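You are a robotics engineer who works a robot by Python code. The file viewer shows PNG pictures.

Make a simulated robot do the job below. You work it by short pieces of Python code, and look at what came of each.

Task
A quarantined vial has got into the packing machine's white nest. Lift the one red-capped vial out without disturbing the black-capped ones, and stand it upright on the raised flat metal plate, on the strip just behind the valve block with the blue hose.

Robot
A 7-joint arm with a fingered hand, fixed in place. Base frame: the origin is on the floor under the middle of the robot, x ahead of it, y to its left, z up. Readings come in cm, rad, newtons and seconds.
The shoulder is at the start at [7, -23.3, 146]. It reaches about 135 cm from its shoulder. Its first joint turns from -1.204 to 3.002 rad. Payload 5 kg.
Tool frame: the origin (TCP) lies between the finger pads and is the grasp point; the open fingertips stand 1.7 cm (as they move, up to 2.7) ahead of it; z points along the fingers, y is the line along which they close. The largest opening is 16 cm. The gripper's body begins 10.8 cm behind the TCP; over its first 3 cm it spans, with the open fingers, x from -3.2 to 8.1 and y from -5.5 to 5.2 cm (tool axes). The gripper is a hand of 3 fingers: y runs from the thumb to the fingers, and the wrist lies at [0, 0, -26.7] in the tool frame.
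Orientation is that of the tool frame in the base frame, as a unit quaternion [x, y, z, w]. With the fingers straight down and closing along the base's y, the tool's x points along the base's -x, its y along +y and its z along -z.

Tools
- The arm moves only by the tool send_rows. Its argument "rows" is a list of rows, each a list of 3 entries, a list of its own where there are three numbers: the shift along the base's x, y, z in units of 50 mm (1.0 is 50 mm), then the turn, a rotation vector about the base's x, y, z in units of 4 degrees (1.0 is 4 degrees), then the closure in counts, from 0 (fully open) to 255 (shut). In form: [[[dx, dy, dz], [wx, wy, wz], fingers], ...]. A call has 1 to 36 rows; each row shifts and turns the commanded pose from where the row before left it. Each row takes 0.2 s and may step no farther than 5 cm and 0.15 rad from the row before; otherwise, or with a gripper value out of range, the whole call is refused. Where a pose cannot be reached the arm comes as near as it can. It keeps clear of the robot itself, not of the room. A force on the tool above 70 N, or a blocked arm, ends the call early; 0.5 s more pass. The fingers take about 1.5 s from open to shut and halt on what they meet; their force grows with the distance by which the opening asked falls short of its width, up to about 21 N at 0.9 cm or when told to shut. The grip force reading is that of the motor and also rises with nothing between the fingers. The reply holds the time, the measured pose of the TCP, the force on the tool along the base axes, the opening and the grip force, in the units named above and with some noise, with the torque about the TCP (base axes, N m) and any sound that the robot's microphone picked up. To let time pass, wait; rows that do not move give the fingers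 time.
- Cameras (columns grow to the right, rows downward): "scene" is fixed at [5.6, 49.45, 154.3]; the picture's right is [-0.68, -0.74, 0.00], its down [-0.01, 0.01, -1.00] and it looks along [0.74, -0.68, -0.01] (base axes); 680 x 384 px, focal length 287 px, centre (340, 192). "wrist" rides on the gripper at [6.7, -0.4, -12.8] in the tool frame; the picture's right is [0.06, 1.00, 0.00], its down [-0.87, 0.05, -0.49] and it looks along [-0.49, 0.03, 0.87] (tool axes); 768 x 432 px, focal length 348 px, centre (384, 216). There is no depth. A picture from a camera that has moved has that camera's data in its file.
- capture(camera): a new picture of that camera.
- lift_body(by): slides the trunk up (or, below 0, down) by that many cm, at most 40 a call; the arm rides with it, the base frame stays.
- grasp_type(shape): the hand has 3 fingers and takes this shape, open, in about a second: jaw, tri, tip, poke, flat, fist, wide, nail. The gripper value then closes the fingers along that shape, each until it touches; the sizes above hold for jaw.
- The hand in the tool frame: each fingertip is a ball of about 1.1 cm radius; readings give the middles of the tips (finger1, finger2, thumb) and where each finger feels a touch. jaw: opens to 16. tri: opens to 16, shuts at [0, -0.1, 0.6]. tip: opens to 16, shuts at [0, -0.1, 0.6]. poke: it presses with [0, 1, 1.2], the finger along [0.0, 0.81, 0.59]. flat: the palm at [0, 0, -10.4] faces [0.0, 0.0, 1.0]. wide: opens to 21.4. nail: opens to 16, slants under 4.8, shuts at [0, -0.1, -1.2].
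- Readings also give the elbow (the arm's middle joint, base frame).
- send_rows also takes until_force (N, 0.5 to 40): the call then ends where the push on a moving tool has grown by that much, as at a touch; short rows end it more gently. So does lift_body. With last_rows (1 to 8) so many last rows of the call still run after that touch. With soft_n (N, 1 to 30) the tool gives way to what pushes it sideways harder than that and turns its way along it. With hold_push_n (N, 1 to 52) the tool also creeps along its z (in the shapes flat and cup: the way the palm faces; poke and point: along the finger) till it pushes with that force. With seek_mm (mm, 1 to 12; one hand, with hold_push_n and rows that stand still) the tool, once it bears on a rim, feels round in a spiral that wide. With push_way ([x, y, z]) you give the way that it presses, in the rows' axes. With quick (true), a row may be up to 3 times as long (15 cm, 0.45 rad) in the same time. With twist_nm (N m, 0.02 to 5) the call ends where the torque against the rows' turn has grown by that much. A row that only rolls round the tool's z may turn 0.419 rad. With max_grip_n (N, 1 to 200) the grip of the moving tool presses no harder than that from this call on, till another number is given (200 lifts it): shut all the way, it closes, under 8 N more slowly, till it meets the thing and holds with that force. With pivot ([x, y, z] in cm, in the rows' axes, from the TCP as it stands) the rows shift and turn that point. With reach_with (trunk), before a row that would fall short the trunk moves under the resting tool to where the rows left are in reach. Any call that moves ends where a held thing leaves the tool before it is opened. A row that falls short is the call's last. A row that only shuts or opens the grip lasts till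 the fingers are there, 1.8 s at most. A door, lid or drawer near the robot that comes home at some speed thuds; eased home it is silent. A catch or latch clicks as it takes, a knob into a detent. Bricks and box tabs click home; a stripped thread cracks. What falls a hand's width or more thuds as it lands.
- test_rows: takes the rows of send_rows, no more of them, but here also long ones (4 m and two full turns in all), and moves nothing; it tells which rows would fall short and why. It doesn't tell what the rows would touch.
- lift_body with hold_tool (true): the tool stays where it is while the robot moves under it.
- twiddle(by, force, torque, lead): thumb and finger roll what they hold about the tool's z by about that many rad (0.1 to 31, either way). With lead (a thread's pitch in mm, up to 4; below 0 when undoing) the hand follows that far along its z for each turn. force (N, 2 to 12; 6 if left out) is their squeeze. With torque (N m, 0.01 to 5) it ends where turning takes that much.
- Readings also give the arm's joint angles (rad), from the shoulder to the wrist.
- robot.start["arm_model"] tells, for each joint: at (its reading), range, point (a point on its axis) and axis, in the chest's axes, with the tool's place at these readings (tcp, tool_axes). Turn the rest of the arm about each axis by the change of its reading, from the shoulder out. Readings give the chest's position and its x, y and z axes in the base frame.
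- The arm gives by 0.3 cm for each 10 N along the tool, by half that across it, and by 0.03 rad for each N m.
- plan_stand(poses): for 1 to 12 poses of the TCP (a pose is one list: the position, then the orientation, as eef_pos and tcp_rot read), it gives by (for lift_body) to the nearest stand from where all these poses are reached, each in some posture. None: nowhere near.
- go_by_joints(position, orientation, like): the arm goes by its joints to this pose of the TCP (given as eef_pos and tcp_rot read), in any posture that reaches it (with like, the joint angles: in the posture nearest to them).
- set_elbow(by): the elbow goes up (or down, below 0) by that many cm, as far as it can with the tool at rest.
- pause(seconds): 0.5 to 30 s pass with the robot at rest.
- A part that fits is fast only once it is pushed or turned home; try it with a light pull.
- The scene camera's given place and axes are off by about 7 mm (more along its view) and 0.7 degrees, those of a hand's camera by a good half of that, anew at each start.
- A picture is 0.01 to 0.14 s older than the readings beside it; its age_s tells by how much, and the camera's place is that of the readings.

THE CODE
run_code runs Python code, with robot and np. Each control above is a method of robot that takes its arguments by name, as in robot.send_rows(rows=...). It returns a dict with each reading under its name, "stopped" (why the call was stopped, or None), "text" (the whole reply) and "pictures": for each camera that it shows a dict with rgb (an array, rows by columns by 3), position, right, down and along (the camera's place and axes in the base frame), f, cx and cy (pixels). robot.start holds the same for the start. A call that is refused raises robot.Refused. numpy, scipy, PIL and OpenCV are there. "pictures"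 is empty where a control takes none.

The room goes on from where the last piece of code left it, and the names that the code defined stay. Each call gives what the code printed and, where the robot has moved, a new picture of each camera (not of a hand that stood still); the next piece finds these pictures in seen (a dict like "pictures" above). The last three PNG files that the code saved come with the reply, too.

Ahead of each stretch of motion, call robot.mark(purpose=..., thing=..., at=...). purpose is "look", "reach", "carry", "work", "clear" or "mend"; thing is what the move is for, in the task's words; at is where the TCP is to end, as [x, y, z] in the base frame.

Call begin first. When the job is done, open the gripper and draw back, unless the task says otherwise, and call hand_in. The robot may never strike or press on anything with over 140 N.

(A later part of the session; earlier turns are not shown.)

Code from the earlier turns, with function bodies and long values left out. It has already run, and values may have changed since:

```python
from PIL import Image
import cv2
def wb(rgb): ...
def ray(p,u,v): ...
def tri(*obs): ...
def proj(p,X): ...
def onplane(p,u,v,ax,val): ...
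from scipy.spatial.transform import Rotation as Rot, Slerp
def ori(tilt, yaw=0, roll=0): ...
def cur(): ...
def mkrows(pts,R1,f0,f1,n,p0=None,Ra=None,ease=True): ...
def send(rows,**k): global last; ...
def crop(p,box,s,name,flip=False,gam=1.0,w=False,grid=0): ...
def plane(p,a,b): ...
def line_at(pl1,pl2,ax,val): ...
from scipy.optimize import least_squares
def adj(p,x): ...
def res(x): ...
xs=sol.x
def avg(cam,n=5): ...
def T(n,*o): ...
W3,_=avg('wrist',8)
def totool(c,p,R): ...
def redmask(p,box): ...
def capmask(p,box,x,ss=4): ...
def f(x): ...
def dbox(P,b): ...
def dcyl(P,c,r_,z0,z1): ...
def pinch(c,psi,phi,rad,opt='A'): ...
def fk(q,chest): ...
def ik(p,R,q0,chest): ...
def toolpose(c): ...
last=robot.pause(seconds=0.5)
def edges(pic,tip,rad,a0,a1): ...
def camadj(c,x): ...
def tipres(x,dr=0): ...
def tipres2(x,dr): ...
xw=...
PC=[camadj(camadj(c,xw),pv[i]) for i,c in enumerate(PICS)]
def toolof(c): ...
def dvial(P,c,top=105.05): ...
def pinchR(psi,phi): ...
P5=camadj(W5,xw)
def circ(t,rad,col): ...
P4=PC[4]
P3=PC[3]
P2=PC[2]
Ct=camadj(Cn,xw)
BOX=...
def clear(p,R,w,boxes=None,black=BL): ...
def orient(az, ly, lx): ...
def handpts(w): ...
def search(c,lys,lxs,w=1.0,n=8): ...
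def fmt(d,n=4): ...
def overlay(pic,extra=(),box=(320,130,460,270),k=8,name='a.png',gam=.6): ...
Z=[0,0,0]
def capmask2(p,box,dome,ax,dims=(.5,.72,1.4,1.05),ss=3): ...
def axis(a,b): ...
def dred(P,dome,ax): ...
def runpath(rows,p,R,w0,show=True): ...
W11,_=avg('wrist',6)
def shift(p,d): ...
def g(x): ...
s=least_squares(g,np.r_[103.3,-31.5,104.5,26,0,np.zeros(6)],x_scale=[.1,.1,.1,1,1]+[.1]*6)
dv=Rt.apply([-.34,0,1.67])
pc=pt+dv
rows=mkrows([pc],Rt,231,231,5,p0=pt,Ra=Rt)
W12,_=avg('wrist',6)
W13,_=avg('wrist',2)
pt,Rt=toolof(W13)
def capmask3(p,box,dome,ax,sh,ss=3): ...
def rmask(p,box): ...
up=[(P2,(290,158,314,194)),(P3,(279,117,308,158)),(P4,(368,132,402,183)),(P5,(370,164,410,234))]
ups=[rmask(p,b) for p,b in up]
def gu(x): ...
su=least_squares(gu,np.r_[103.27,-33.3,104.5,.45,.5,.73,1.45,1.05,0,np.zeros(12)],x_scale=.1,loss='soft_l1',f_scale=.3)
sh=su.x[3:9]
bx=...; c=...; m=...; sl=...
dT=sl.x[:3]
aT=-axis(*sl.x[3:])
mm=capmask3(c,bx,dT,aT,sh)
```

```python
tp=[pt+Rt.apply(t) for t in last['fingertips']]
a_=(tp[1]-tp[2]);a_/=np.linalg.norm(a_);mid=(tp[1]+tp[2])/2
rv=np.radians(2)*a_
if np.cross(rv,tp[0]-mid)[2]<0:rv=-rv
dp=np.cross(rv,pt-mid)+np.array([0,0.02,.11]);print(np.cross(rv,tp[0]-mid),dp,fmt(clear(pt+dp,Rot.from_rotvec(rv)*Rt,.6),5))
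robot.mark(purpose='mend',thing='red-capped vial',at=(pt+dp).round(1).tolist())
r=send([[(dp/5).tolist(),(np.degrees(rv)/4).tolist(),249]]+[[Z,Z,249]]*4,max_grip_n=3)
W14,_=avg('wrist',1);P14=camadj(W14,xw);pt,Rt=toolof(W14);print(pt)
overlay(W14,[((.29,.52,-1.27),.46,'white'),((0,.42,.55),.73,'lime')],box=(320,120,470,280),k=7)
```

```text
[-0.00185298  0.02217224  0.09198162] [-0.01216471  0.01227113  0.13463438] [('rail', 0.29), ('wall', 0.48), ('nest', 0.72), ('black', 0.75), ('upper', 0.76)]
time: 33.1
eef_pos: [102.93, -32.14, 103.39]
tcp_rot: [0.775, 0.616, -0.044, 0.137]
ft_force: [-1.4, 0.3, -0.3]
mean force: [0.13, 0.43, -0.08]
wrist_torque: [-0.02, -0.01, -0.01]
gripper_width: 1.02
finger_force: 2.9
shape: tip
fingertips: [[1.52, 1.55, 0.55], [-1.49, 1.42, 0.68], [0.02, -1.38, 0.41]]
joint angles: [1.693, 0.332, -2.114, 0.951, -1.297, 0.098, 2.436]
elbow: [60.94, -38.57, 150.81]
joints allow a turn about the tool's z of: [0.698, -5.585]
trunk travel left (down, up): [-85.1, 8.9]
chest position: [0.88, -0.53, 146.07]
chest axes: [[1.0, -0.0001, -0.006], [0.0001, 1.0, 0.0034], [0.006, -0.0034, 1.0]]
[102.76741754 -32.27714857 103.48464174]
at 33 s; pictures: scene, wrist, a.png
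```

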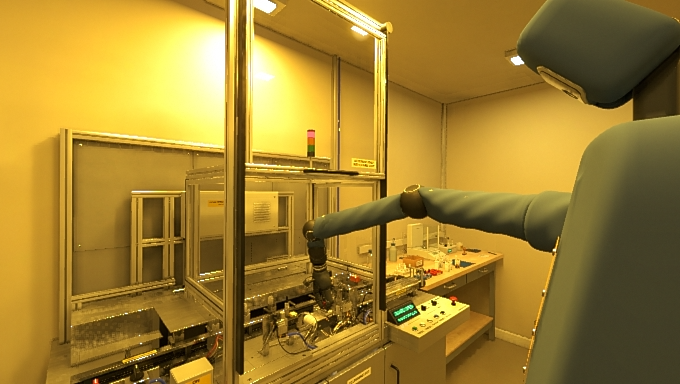

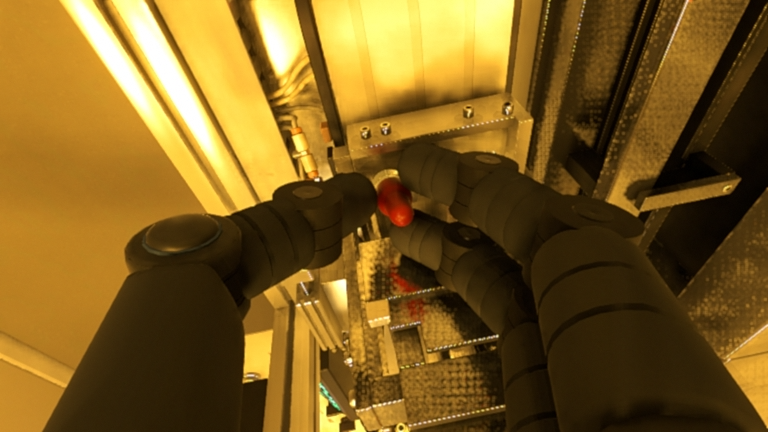

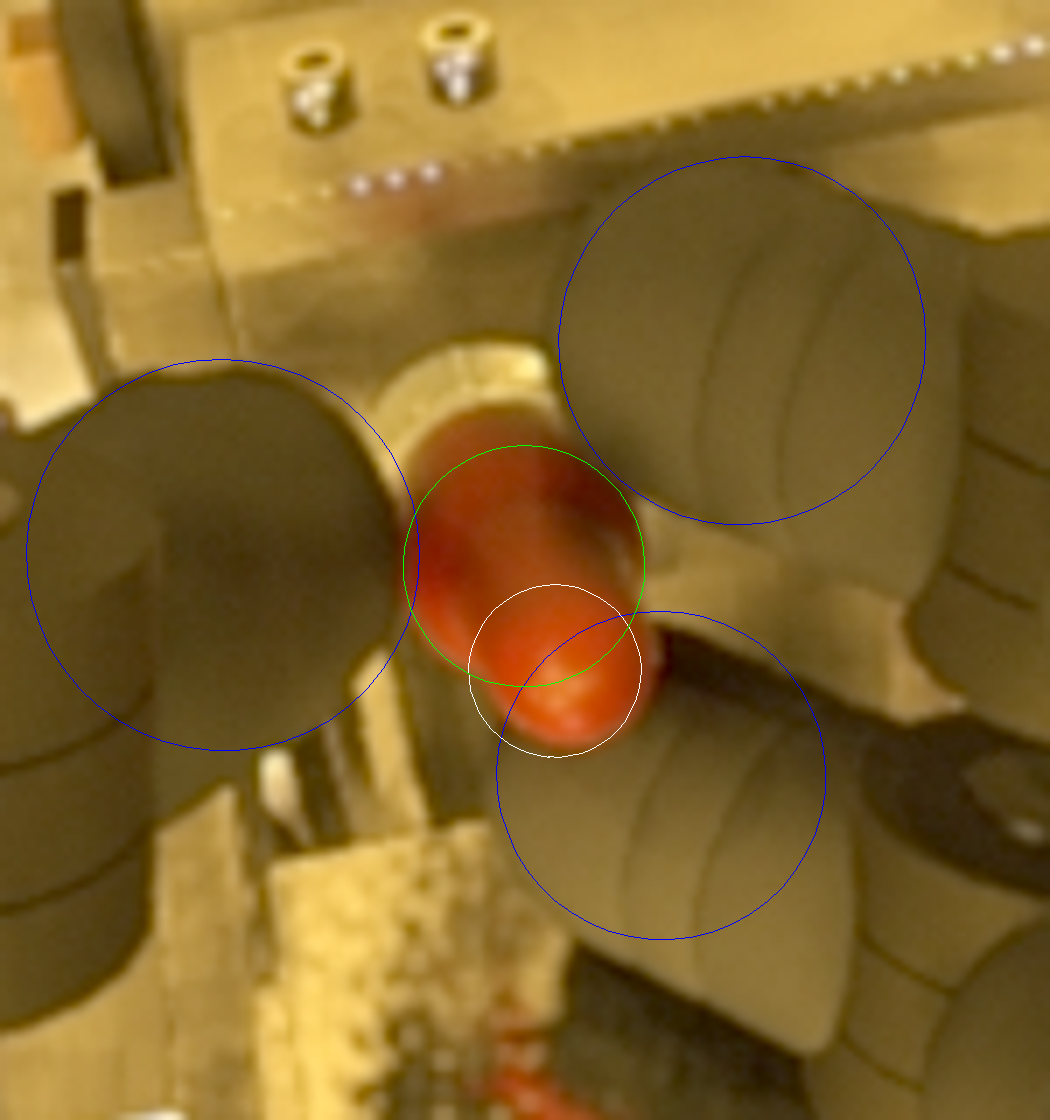

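```python
r=send([[Z,Z,249]]*3,max_grip_n=5)
W15,_=avg('wrist',1)
overlay(W15,[((.29,.52,-1.27),.46,'white'),((0,.42,.55),.73,'lime')],box=(320,120,470,280),k=7)
```

```text
time: 33.7
eef_pos: [102.94, -32.12, 103.39]
tcp_rot: [0.775, 0.616, -0.044, 0.137]
ft_force: [0.3, -0.2, -0.1]
mean force: [0.19, 0.03, -0.21]
wrist_torque: [-0.03, -0.02, 0.01]
gripper_width: 1.02
finger_force: 3.2
shape: tip
fingertips: [[1.52, 1.55, 0.55], [-1.49, 1.42, 0.68], [0.02, -1.38, 0.41]]
joint angles: [1.693, 0.332, -2.114, 0.951, -1.297, 0.098, 2.436]
elbow: [61.07, -38.94, 150.44]
joints allow a turn about the tool's z of: [0.698, -5.585]
trunk travel left (down, up): [-85.1, 8.9]
chest position: [0.88, -0.52, 146.07]
chest axes: [[1.0, 0.0, -0.006], [0.0, 1.0, 0.0033], [0.006, -0.0033, 1.0]]
at 34 s; pictures: scene, wrist, a.png
```

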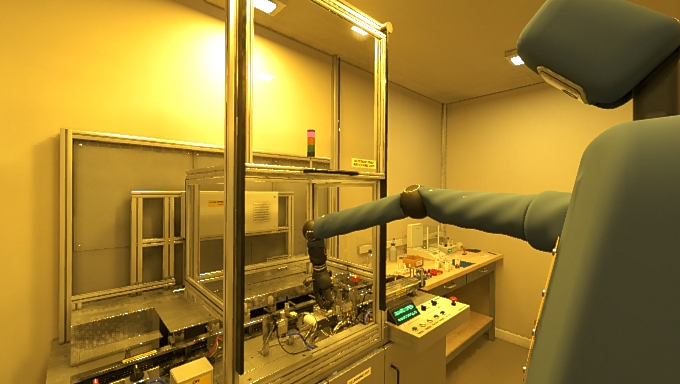

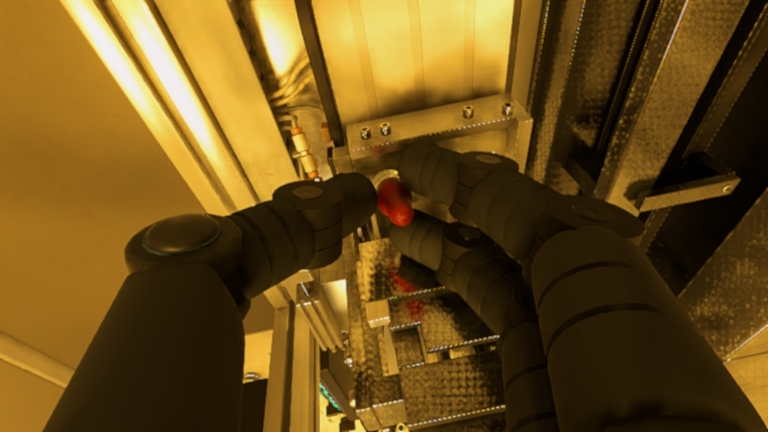

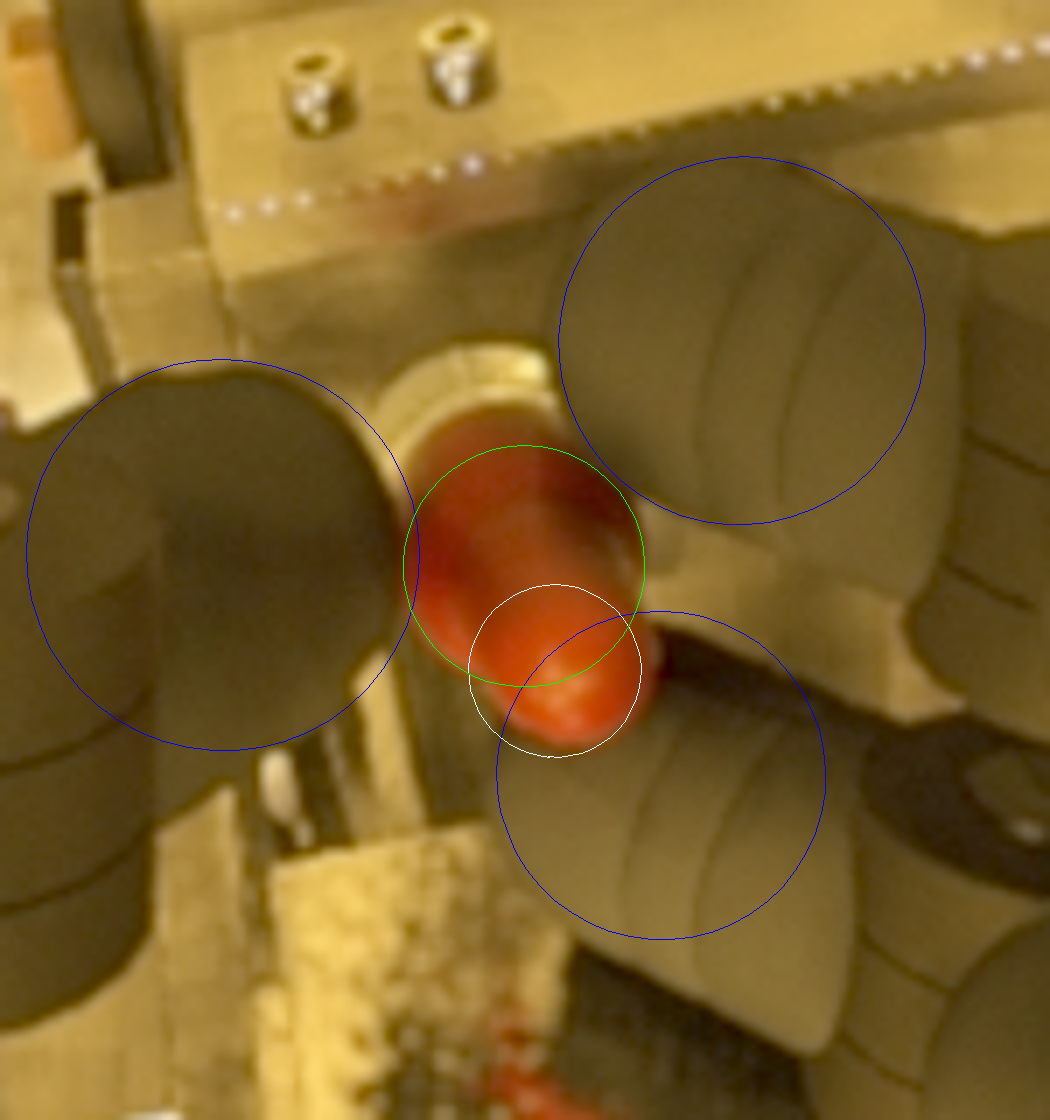

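```python
r=send([[Z,Z,251]]*4,max_grip_n=4)
W15,_=avg('wrist',1)
overlay(W15,[((.29,.52,-1.27),.46,'white'),((0,.42,.55),.73,'lime')],box=(320,120,470,280),k=7)
```

```text
time: 35.0
eef_pos: [102.93, -32.11, 103.39]
tcp_rot: [0.775, 0.616, -0.044, 0.137]
ft_force: [0.1, 0.2, -1.1]
mean force: [0.11, -0.03, -0.16]
wrist_torque: [0.01, 0.02, 0.01]
gripper_width: 0.92
finger_force: 3.5
shape: tip
fingertips: [[1.49, 1.43, 0.59], [-1.56, 1.26, 0.66], [0.02, -1.38, 0.41]]
touch: [[0.72, 0.9, 0.5], -, [-0.07, -0.32, 0.49]]
joint angles: [1.693, 0.332, -2.114, 0.951, -1.297, 0.098, 2.436]
elbow: [61.07, -38.94, 150.44]
joints allow a turn about the tool's z of: [0.698, -5.585]
trunk travel left (down, up): [-85.1, 8.9]
chest position: [0.88, -0.52, 146.07]
chest axes: [[1.0, 0.0, -0.006], [0.0, 1.0, 0.0033], [0.006, -0.0033, 1.0]]
at 35 s; pictures: scene, wrist, a.png
```

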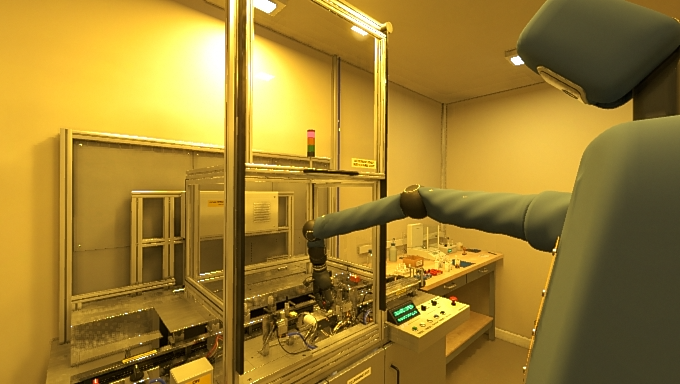

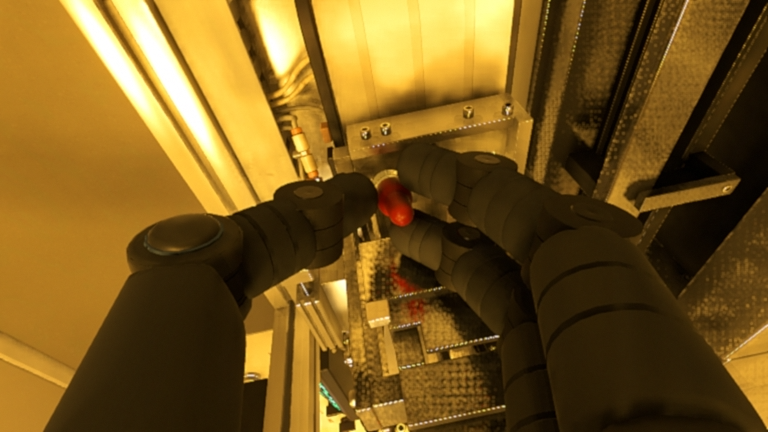

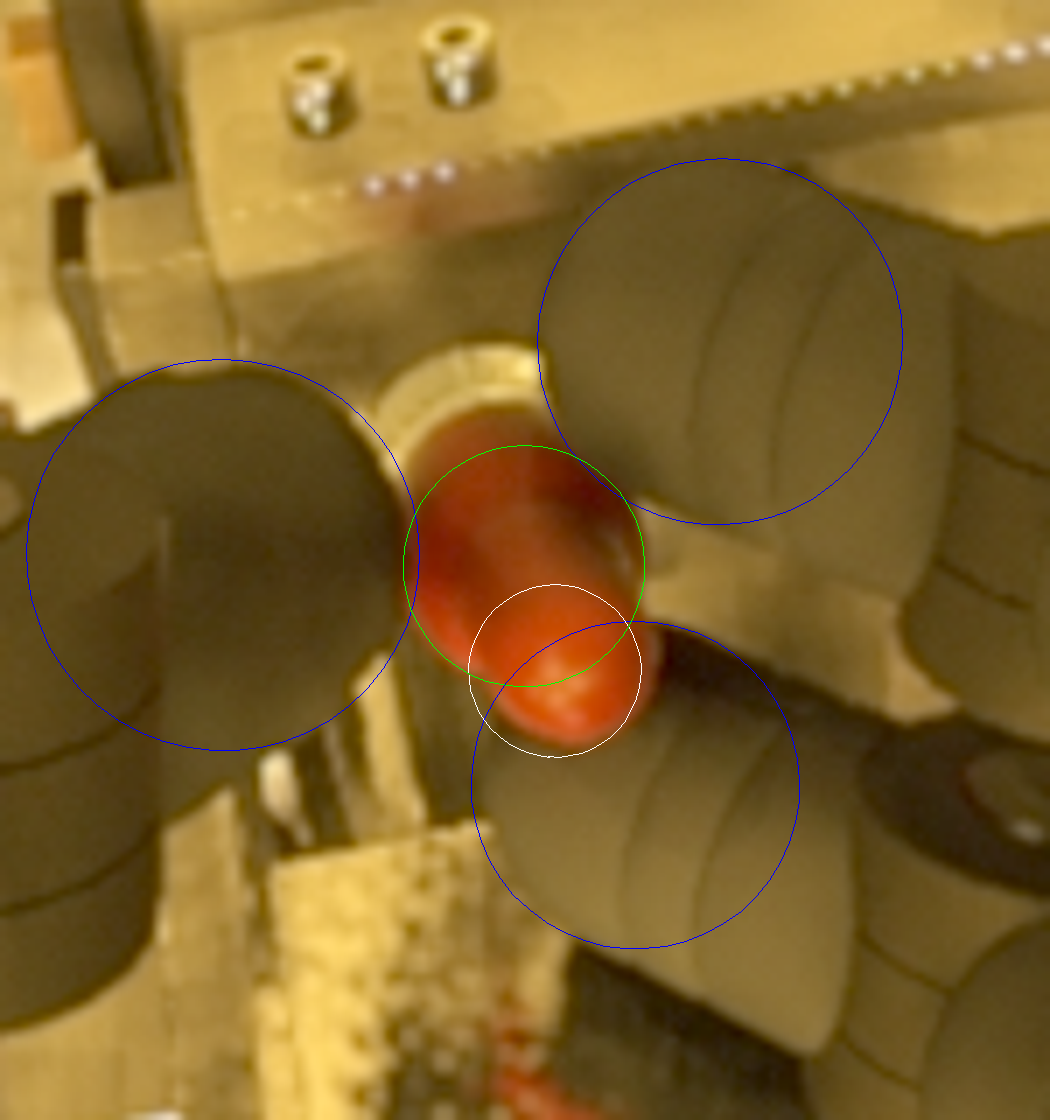

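```python
r=send([[Z,Z,253]]*4,max_grip_n=5)
W15,_=avg('wrist',1)
overlay(W15,[((.29,.52,-1.27),.46,'white'),((0,.42,.55),.73,'lime')],box=(320,120,470,280),k=7)
```

```text
time: 36.0
eef_pos: [102.94, -32.12, 103.39]
tcp_rot: [0.775, 0.616, -0.044, 0.137]
ft_force: [-0.2, 0.2, 0.5]
mean force: [0.1, 0.21, -0.06]
wrist_torque: [0.01, 0.01, 0.01]
gripper_width: 0.72
finger_force: 5.2
shape: tip
fingertips: [[1.46, 1.25, 0.6], [-1.51, 1.22, 0.57], [0.03, -1.25, 0.44]]
touch: [[0.74, 0.87, 0.51], [-0.57, 0.86, 0.58], [0.03, -0.31, 0.49]]
joint angles: [1.693, 0.332, -2.114, 0.951, -1.297, 0.098, 2.436]
elbow: [61.07, -38.94, 150.44]
joints allow a turn about the tool's z of: [0.698, -5.585]
trunk travel left (down, up): [-85.1, 8.9]
chest position: [0.88, -0.52, 146.07]
chest axes: [[1.0, 0.0, -0.006], [0.0, 1.0, 0.0033], [0.006, -0.0033, 1.0]]
at 36 s; pictures: scene, wrist, a.png
```

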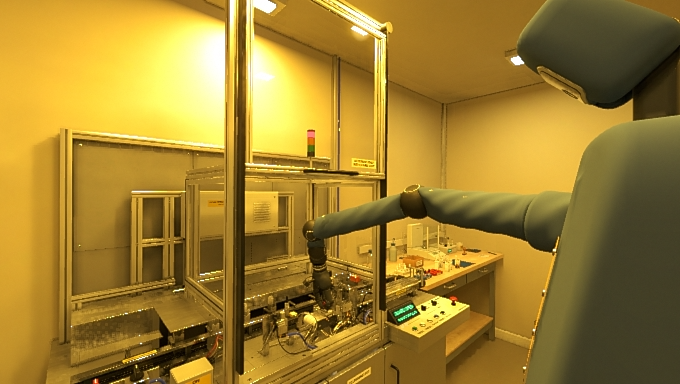

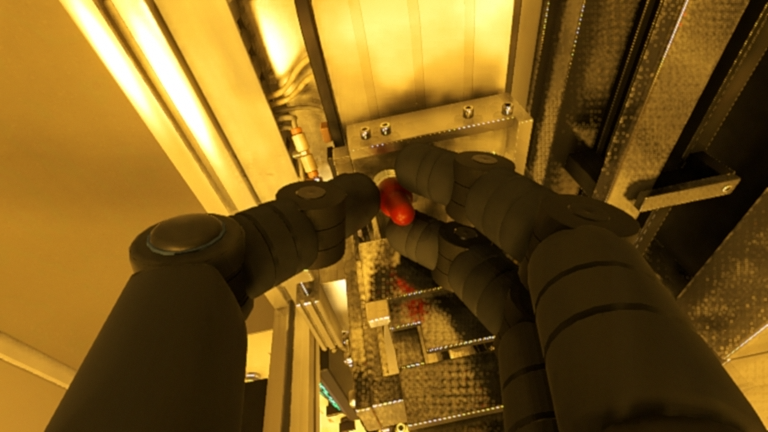

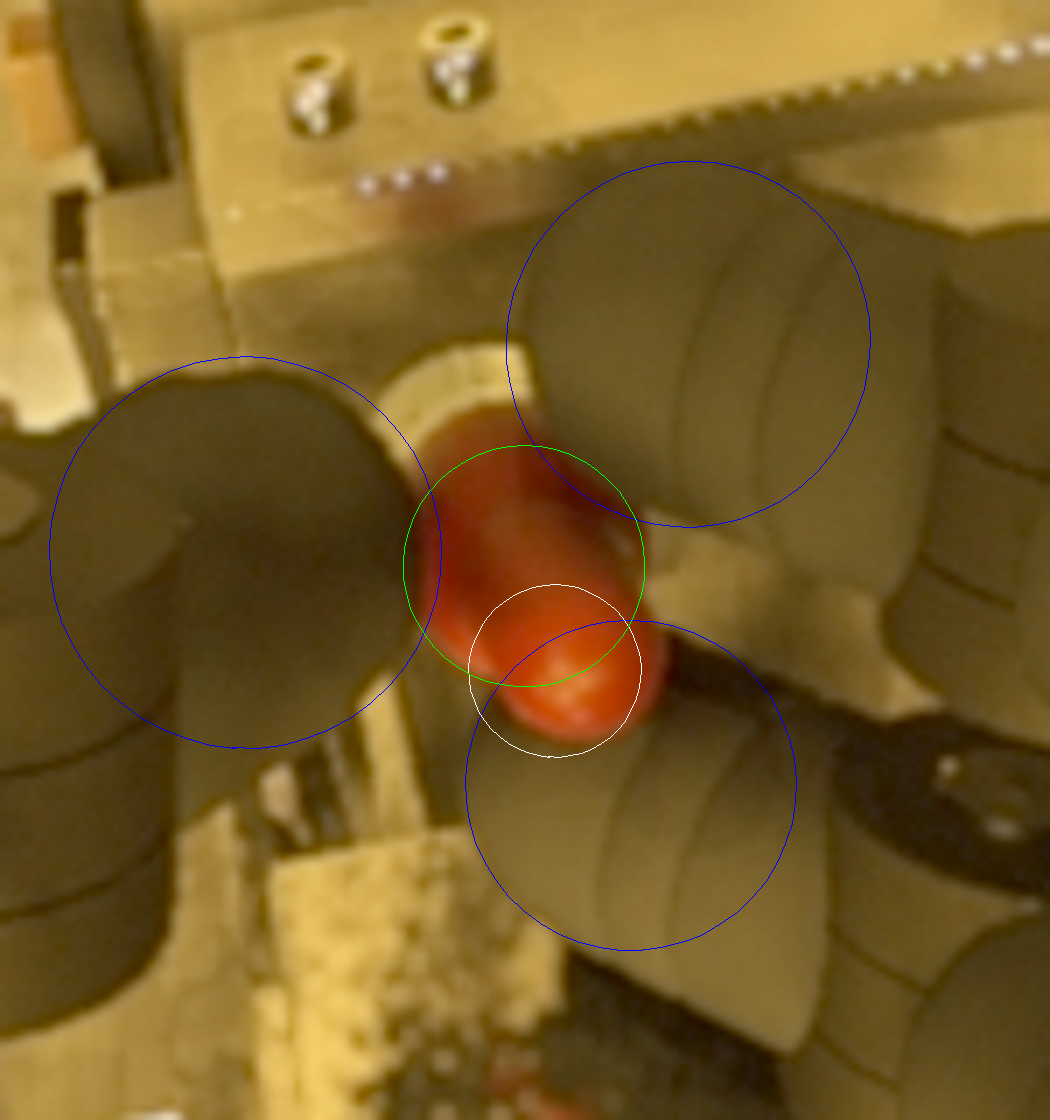

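```python
p,R=cur()
tgt=p+1.4*np.array([0,.33,.944])
robot.mark(purpose='carry',thing='red-capped vial',at=tgt.round(1).tolist())
r=send(mkrows([tgt],R,253,253,4))
W16,_=avg('wrist',1)
overlay(W16,[((.29,.52,-1.27),.46,'white'),((0,.42,.55),.73,'lime')],box=(320,120,470,280),k=7)
```

```text
time: 37.1
eef_pos: [102.94, -31.69, 104.67]
tcp_rot: [0.775, 0.616, -0.044, 0.137]
ft_force: [-0.1, 0.3, 0.3]
wrist_torque: [0.01, 0.02, 0.0]
gripper_width: 0.75
finger_force: 4.9
shape: tip
fingertips: [[1.46, 1.25, 0.6], [-1.51, 1.12, 0.5], [0.03, -1.25, 0.44]]
touch: [[0.76, 0.92, 0.51], [-0.6, 0.91, 0.6], [-0.03, -0.22, 0.48]]
joint angles: [1.705, 0.332, -2.107, 0.96, -1.311, 0.099, 2.438]
elbow: [60.83, -38.4, 151.71]
joints allow a turn about the tool's z of: [0.698, -5.585]
trunk travel left (down, up): [-85.1, 8.9]
chest position: [0.88, -0.52, 146.08]
chest axes: [[1.0, 0.0, -0.006], [0.0, 1.0, 0.0033], [0.006, -0.0033, 1.0]]
at 37 s; pictures: scene, wrist, a.png
```

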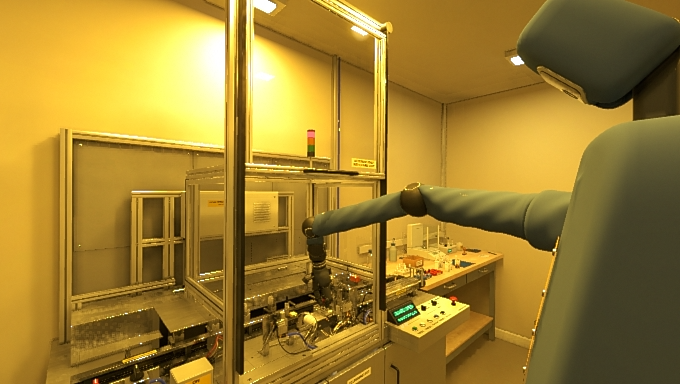

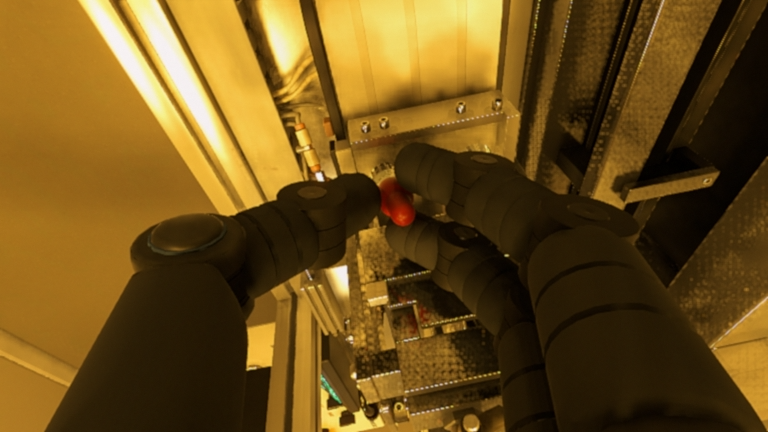

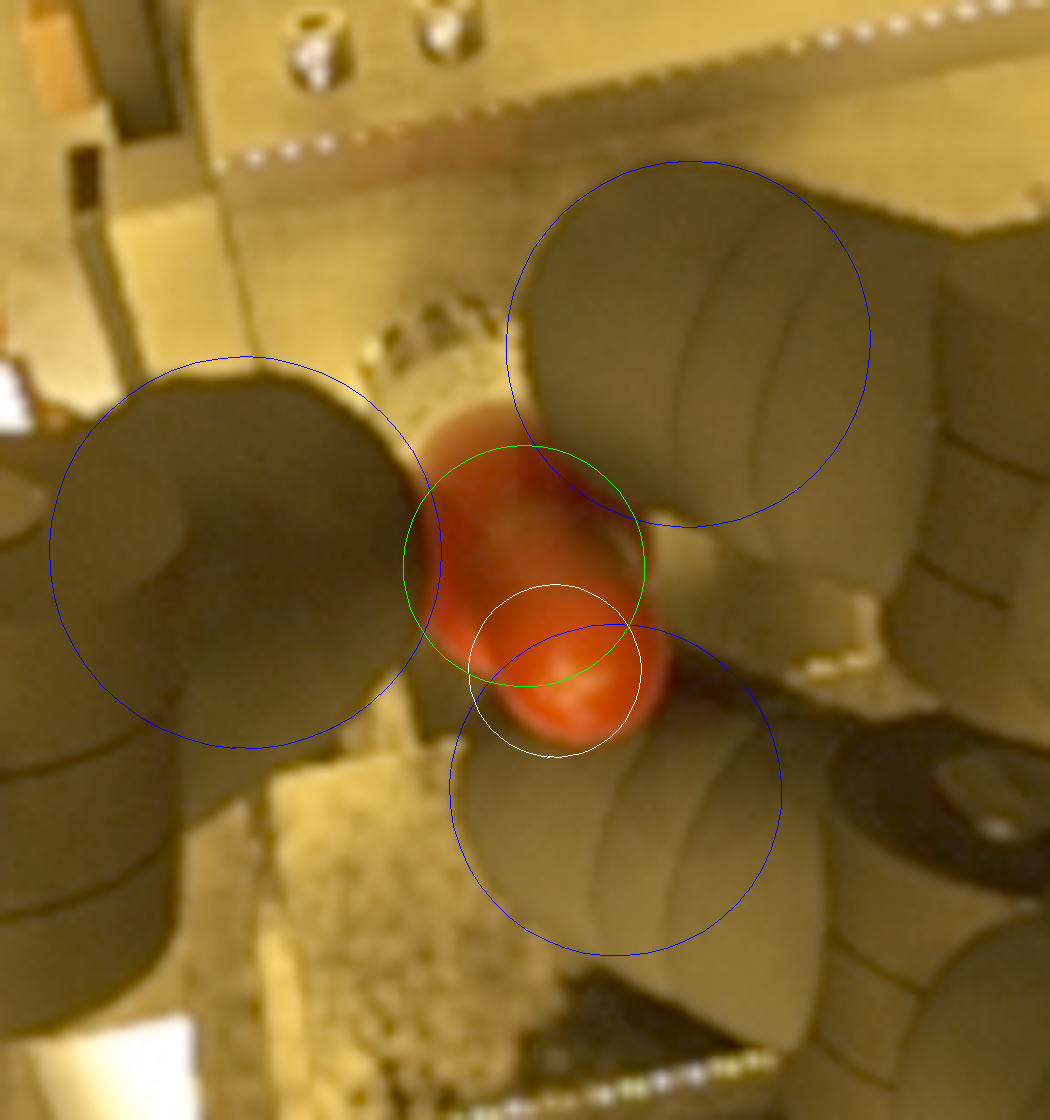

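```python
def fitvial(Wx,x0=(.35,.6,-1.3,-7,-11),bx=(373,174,419,230),name=None):
    m=rmask(Wx,bx);U,V=np.meshgrid(np.arange(bx[0],bx[2])+.5,np.arange(bx[1],bx[3])+.5)
    D=Ct['along']+Ct['right']*((U-384)/348.3)[...,None]+Ct['down']*((V-216)/348.3)[...,None];D/=np.linalg.norm(D,axis=-1,keepdims=True)
    wg=np.ones(m.shape)
    wg[np.hypot(U-354,V-199)<28.5]=0;wg[np.hypot(U-420,V-168)<27]=0
    tc=np.mean(last['fingertips'],0)
    def gl(x):return np.r_[((capmask3(Ct,bx,x[:3],-axis(x[3],x[4]),sh)-m)*wg).ravel(),(x[2]+1.3)/.06]
    sl=least_squares(gl,x0,x_scale=[.1,.1,.1,1,1],loss='soft_l1',f_scale=.3)
    dT=sl.x[:3];aT=-axis(*sl.x[3:]);print(sl.x.round(2),round(sl.cost,1),'at pads',(dT+aT*(.53-dT[2])/aT[2]).round(2))
    if name:
        mm=capmask3(Ct,bx,dT,aT,sh)
        Image.fromarray(np.hstack([Wx['rgb'][bx[1]:bx[3],bx[0]:bx[2]],np.dstack([m,mm,1-wg])*255]).astype(np.uint8)).resize((92*12,56*12),Image.BICUBIC).save(name)
    return dT,aT
fitvial(W12);fitvial(W14);fitvial(W15);dT,aT=fitvial(W16,name='a.png');print('axis base',cur()[1].apply(aT))
for n,a,b in [('rail top edge',plane(P2,(535,239),(290,226.5)),plane(P4,(572,192),(740,80))),('rail top edge',plane(PC[1],(420,249.5),(257,240)),plane(P4,(572,192),(740,80))),('conv edge',plane(P2,(445,203.5),(340,198.5)),plane(P4,(520,140),(600,72)))]:
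    print(n,[line_at(a,b,1,y) for y in(-30,-20,-7)])
T('dog front',(P2,365,242),(P4,641,182),(PC[1],257.5,252));T('dog2',(P2,450,247),(PC[1],334.5,255.5));T('dog3',(P2,533,251),(PC[1],409,259.5),(PC[0],281,407.5))
T('holder',(P2,435,294),(PC[1],320,296));T('holder low',(P2,437,258),(PC[1],321,264.5))
crop(W3,(440,40,768,260),4,'b.png',gam=.8,grid=20,flip=True)
```

```text
[ 0.38  0.58 -1.3  -6.94 -9.62] 17.5 at pads [0.07 0.35 0.53]
[ 0.35  0.62 -1.3  -8.88 -8.39] 12.8 at pads [0.08 0.34 0.53]
[ 0.37  0.66 -1.29 -9.24 -8.77] 16.0 at pads [0.09 0.37 0.53]
[ 0.35  0.71 -1.29 -9.87 -8.43] 11.9 at pads [0.08 0.39 0.53]
axis base [0.10020778 0.36106821 0.92713977]
rail top edge [array([116.05, -30.  , 100.1 ]), array([116.72, -20.  ,  99.53]), array([117.58,  -7.  ,  98.79])]
rail top edge [array([116.51, -30.  ,  99.56]), array([116.99, -20.  ,  99.21]), array([117.62,  -7.  ,  98.74])]
conv edge [array([110.7 , -30.  ,  99.28]), array([111.65, -20.  ,  98.25]), array([112.88,  -7.  ,  96.91])]
dog front [117.6  -26.36 101.1 ] [0.15, 0.24, 0.16]
dog2 [118.75 -13.73 100.21] [0.0, 0.0]
dog3 [118.64  -1.23 100.27] [0.11, 0.18, 0.12]
holder [122.85 -15.68 105.77] [0.02, 0.02]
holder low [119.02 -15.77 102.04] [0.05, 0.05]
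at 37 s; pictures: a.png, b.png
```

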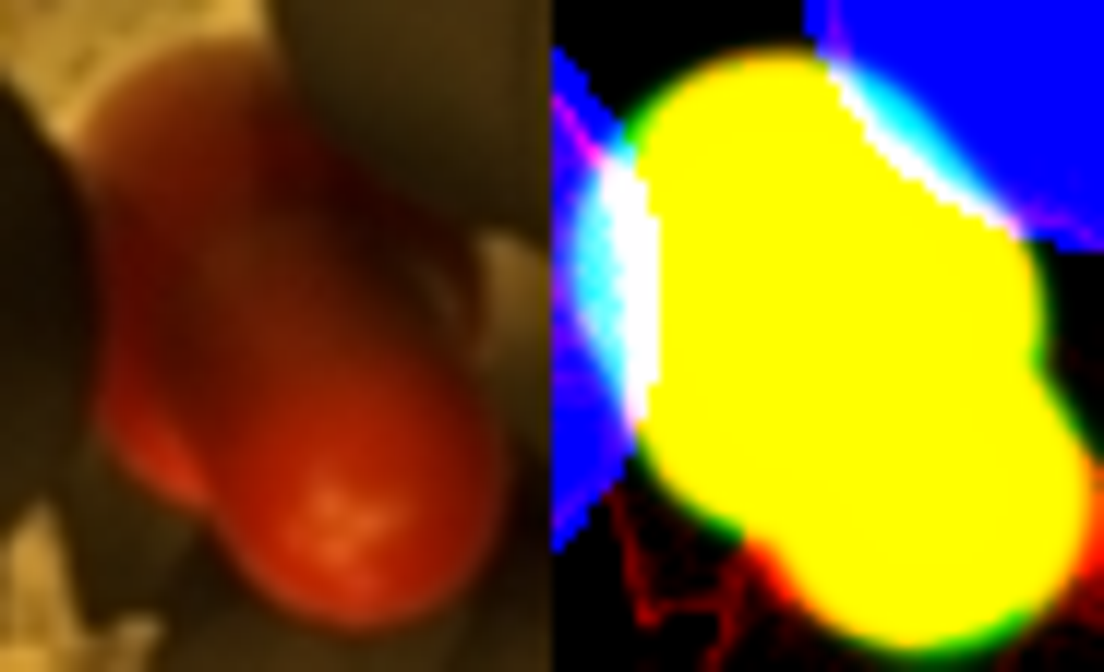

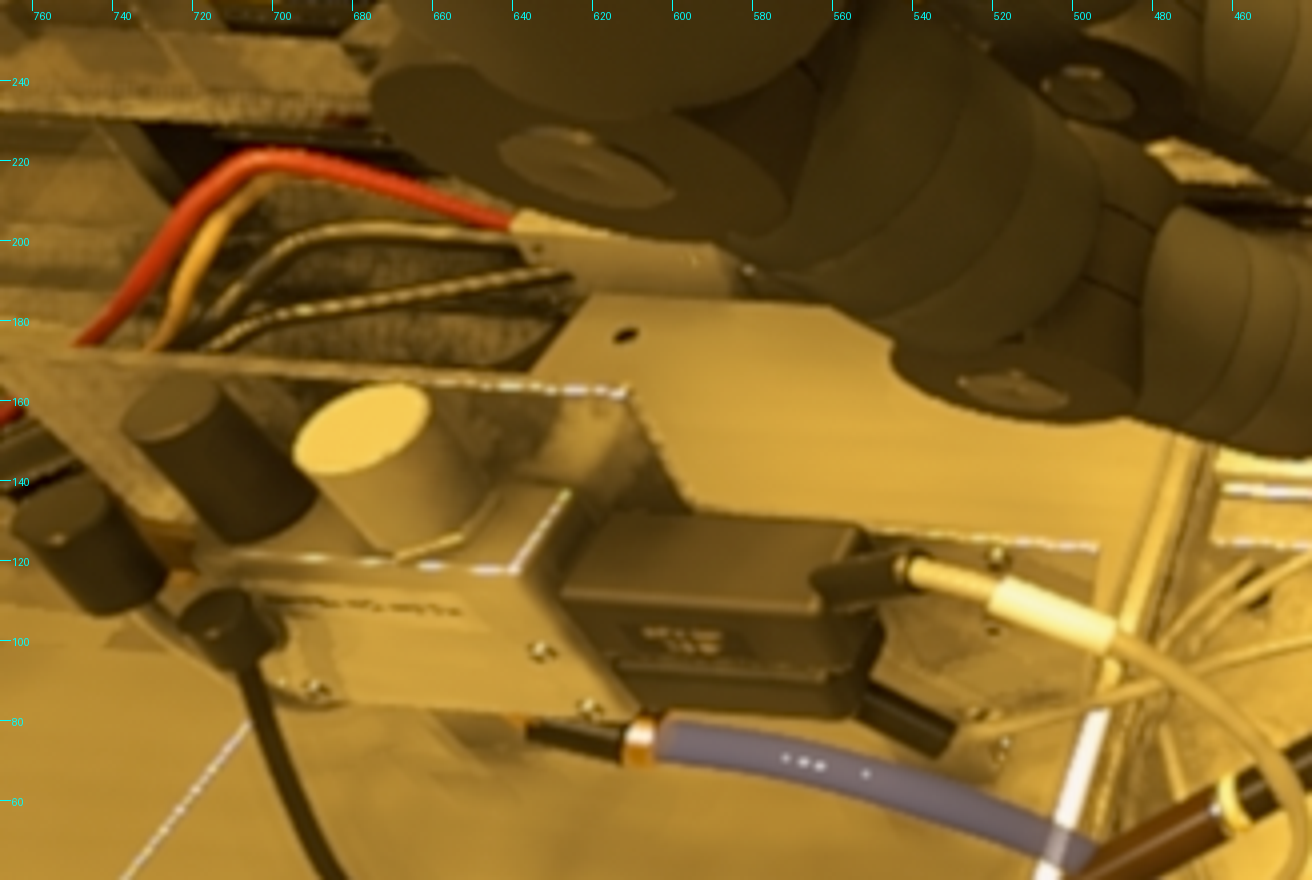

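```python
PB=dict(bracket=(99.0,100.3,-11.3,0.4,90,109.1),valve=(96,99.5,-15,0,98,109),conv=(114.6,125,-40,12,90,97.3),rail=(116,119.5,-40,12,98.3,100.4),holders=(118.5,124,-18,10,99,106.5),dog=(117.3,124,-30,0,99,101.6),sensor=(111.3,115,-23.2,-20.2,94,100.5),railvial=(115.7,117.6,-22.2,-20.2,100,106.6),plate=(90,115,-15,12,90,94.1),block=(114.3,117,-.3,4.6,90,97.6),side=(86,150,11.5,16,90,160),cable=(96.5,101.5,-23,-13,95,105.5))
aT=-axis(-7,-9.5);padc=np.array([.07,.45,.53])
def upright(az,aT):
    R_=orient(az,0,0);a=R_.apply(aT);v=np.cross(a,[0,0,1]);return Rot.from_rotvec(v/np.linalg.norm(v)*np.arcsin(np.linalg.norm(v)))*R_
p,R=cur()
for az in(-12,-22,-32,-42):
    Rp=upright(az,aT);pp=np.array([111.1,-7,94.05+3.75])-Rp.apply(padc)
    rows=mkrows([p+[0,1,2.8],(106,-22,109.5),pp+[0,0,9]],Rp,253,253,18)+mkrows([pp],Rp,253,253,6,p0=pp+[0,0,9],Ra=Rp)
    print(az,pp.round(1),(-Rp.as_matrix()[:,2]).round(2),fmt(clear(pp,Rp,.5,PB,None),3),fmt(clear(pp,Rp,2.2,PB,None),2),robot.test_rows(rows=rows)['text'].split('fingertips')[0])
```

```text
-12 [110.6  -7.   98.3] [-0.15 -0.14  0.98] [('rail', 0.9), ('conv', 1.26), ('dog', 1.87)] [('rail', 0.32), ('conv', 0.71)] every row is in reach

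-22 [110.6  -6.9  98.3] [-0.17 -0.11  0.98] [('rail', 0.88), ('conv', 1.15), ('dog', 1.92)] [('rail', 0.32), ('conv', 0.59)] every row is in reach

-32 [110.6  -6.9  98.3] [-0.19 -0.08  0.98] [('rail', 0.94), ('conv', 1.06), ('dog', 2.03)] [('rail', 0.43), ('conv', 0.52)] every row is in reach

-42 [110.6  -6.8  98.3] [-0.2  -0.04  0.98] [('conv', 1.0), ('rail', 1.08), ('dog', 2.24)] [('conv', 0.51), ('rail', 0.64)] every row is in reach
at 37 s; pictures: scene, wrist
```

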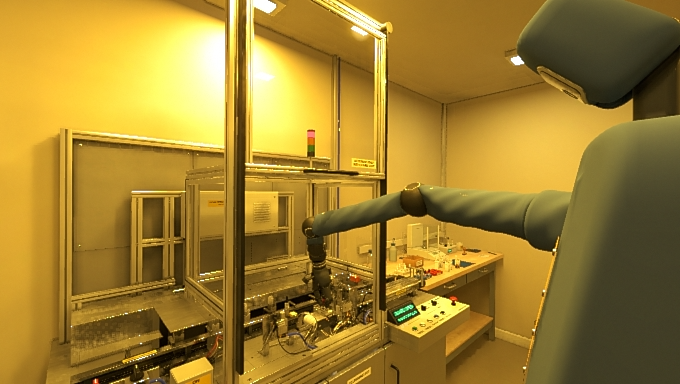

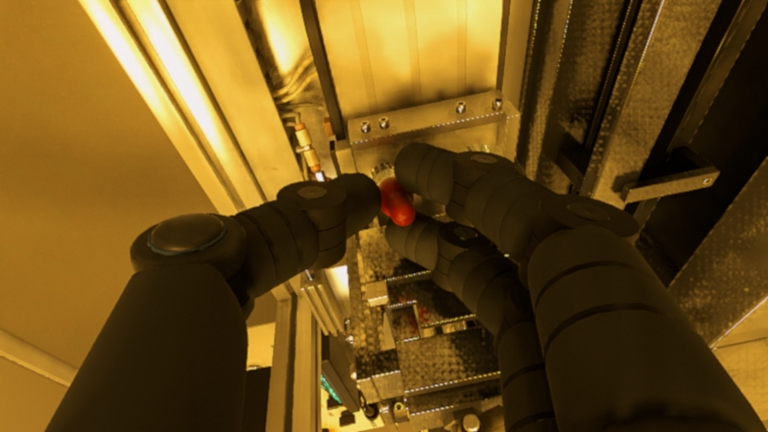

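```python
from scipy.interpolate import PchipInterpolator
Rp=upright(-20,aT);pp=np.array([111.0,-7,94.05+3.75])-Rp.apply(padc)
p,R=cur();pc_,_=toolof(W16);print(p,pc_)
p=(p+pc_)/2
way=np.array([p,p+[0,.9,2.6],p+[.6,4,4.6],[108.0,-18,108.3],pp+[-.3,-1.5,6.5],pp+[0,0,2.0]])
tk=np.array([0,4,7,12,16,21.]);cs_=PchipInterpolator(tk,way);Q=cs_(np.arange(22))
fr=np.clip((np.arange(22)-4)/13,0,1);fr=3*fr**2-2*fr**3;rv=(Rp*R.inv()).as_rotvec()
rows=[[((Q[i+1]-Q[i])/5).tolist(),(np.degrees(rv*(fr[i+1]-fr[i]))/4).tolist(),253] for i in range(21)]
ALL={**BOX,**PB,'belt':(100.5,110,-31,-25,90,99.3)};worst=9
for i in range(1,22):
    Ri=Rot.from_rotvec(rv*fr[i])*R;d=clear(Q[i],Ri,.4,ALL)
    foot=Q[i]+Ri.apply(padc-3.75*aT);fd=min(float(dbox(foot[None],b)[0]) for k,b in ALL.items() if k!='plate')
    print(i,Q[i].round(1),fmt(d,2),foot.round(1),round(fd,1));worst=min(worst,min(d.values()))
t_=robot.test_rows(rows=rows)['text'];print(t_)
if worst>.8 and t_.startswith('every'):
    robot.mark(purpose='carry',thing='red-capped vial',at=way[-1].round(1).tolist())
    r=send(rows)
    W17,_=avg('wrist',2);S17,_=avg('scene',4);S17=adj(S17,xs)
    overlay(W17,[((.29,.52,-1.27),.46,'white'),((0,.42,.55),.73,'lime')],box=(320,120,470,280),k=7)
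    crop(S17,(245,290,305,355),16,'b.png',gam=.7,grid=5)
```

```text
[102.94 -31.69 104.67] [102.7230955  -31.85482501 104.7102761 ]
1 [102.8 -31.7 105.3] [('wall', 0.81), ('upper', 1.06)] [103.1 -33.3 101.4] 0.6
2 [102.8 -31.5 106. ] [('wall', 1.04), ('upper', 1.25)] [103.1 -33.1 102.1] 1.3
3 [102.8 -31.2 106.6] [('wall', 1.51), ('upper', 1.54)] [103.1 -32.9 102.7] 1.9
4 [102.8 -30.9 107.3] [('upper', 1.89), ('post', 2.06)] [103.1 -32.5 103.4] 2.6
5 [102.9 -30.2 108.1] [('upper', 2.57), ('top', 2.84)] [103.2 -31.8 104.2] 3.4
6 [103.1 -29.1 108.9] [('upper', 3.73), ('top', 3.9)] [103.4 -30.6 105. ] 4.2
7 [103.4 -27.8 109.3] [('cable', 4.37), ('upper', 5.07)] [103.7 -29.2 105.3] 4.9
8 [104.  -26.3 109.2] [('cable', 3.27), ('black', 5.9)] [104.3 -27.5 105.2] 5.3
9 [104.9 -24.4 109.1] [('cable', 2.61), ('black', 6.92)] [105.3 -25.5 105. ] 4.6
10 [106.1 -22.4 108.9] [('cable', 3.07), ('valve', 5.54)] [106.4 -23.3 104.8] 4.9
11 [107.1 -20.2 108.6] [('cable', 3.74), ('valve', 4.28)] [107.5 -20.9 104.5] 5.5
12 [108.  -18.  108.3] [('valve', 3.58), ('cable', 4.21)] [108.4 -18.6 104.1] 4.9
13 [108.7 -15.4 107.7] [('valve', 3.47), ('bracket', 3.58)] [109.2 -15.8 103.5] 5.8
14 [109.4 -12.4 106.8] [('bracket', 2.71), ('valve', 3.44)] [109.9 -12.7 102.6] 6.5
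15 [109.9  -9.9 105.7] [('bracket', 2.69), ('valve', 3.48)] [110.4 -10.  101.5] 5.7
16 [110.2  -8.5 104.8] [('bracket', 2.74), ('valve', 3.55)] [110.7  -8.5 100.5] 5.1
17 [110.3  -8.  103.9] [('bracket', 2.82), ('holders', 3.53)] [110.8  -8.   99.7] 4.5
18 [110.4  -7.5 103. ] [('bracket', 2.9), ('holders', 3.27)] [110.9  -7.6  98.8] 4.0
19 [110.4  -7.2 102.1] [('rail', 2.86), ('bracket', 2.97)] [110.9  -7.3  97.9] 3.7
20 [110.5  -7.  101.2] [('rail', 2.27), ('dog', 2.71)] [111.   -7.1  97. ] 3.6
21 [110.5  -7.  100.3] [('rail', 1.71), ('dog', 2.45)] [111.  -7.  96.] 3.6
every row is in reach
fingertips at the last pose, as now bent (base frame): [[112.4, -5.9, 100.1], [111.3, -8.6, 99.7], [109.4, -6.4, 99.7]]
time: 41.9
eef_pos: [110.66, -6.68, 100.31]
tcp_rot: [0.813, 0.573, 0.104, 0.005]
ft_force: [0.1, -0.1, 0.0]
wrist_torque: [-0.01, 0.02, -0.01]
gripper_width: 0.69
finger_force: 3.3
shape: tip
fingertips: [[1.46, 1.25, 0.6], [-1.46, 1.1, 0.61], [0.03, -1.25, 0.44]]
touch: [[0.74, 0.95, 0.48], [-0.6, 0.93, 0.57], [-0.05, -0.18, 0.54]]
joint angles: [1.55, 0.07, -1.922, 0.559, -1.138, 0.284, 2.501]
elbow: [63.24, -23.86, 143.3]
joints allow a turn about the tool's z of: [0.873, -5.934]
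trunk travel left (down, up): [-85.1, 8.9]
chest position: [0.79, -0.27, 145.77]
chest axes: [[1.0, 0.0, -0.0063], [0.0, 1.0, 0.0021], [0.0063, -0.0021, 1.0]]
at 42 s; pictures: scene, wrist, a.png, b.png
```

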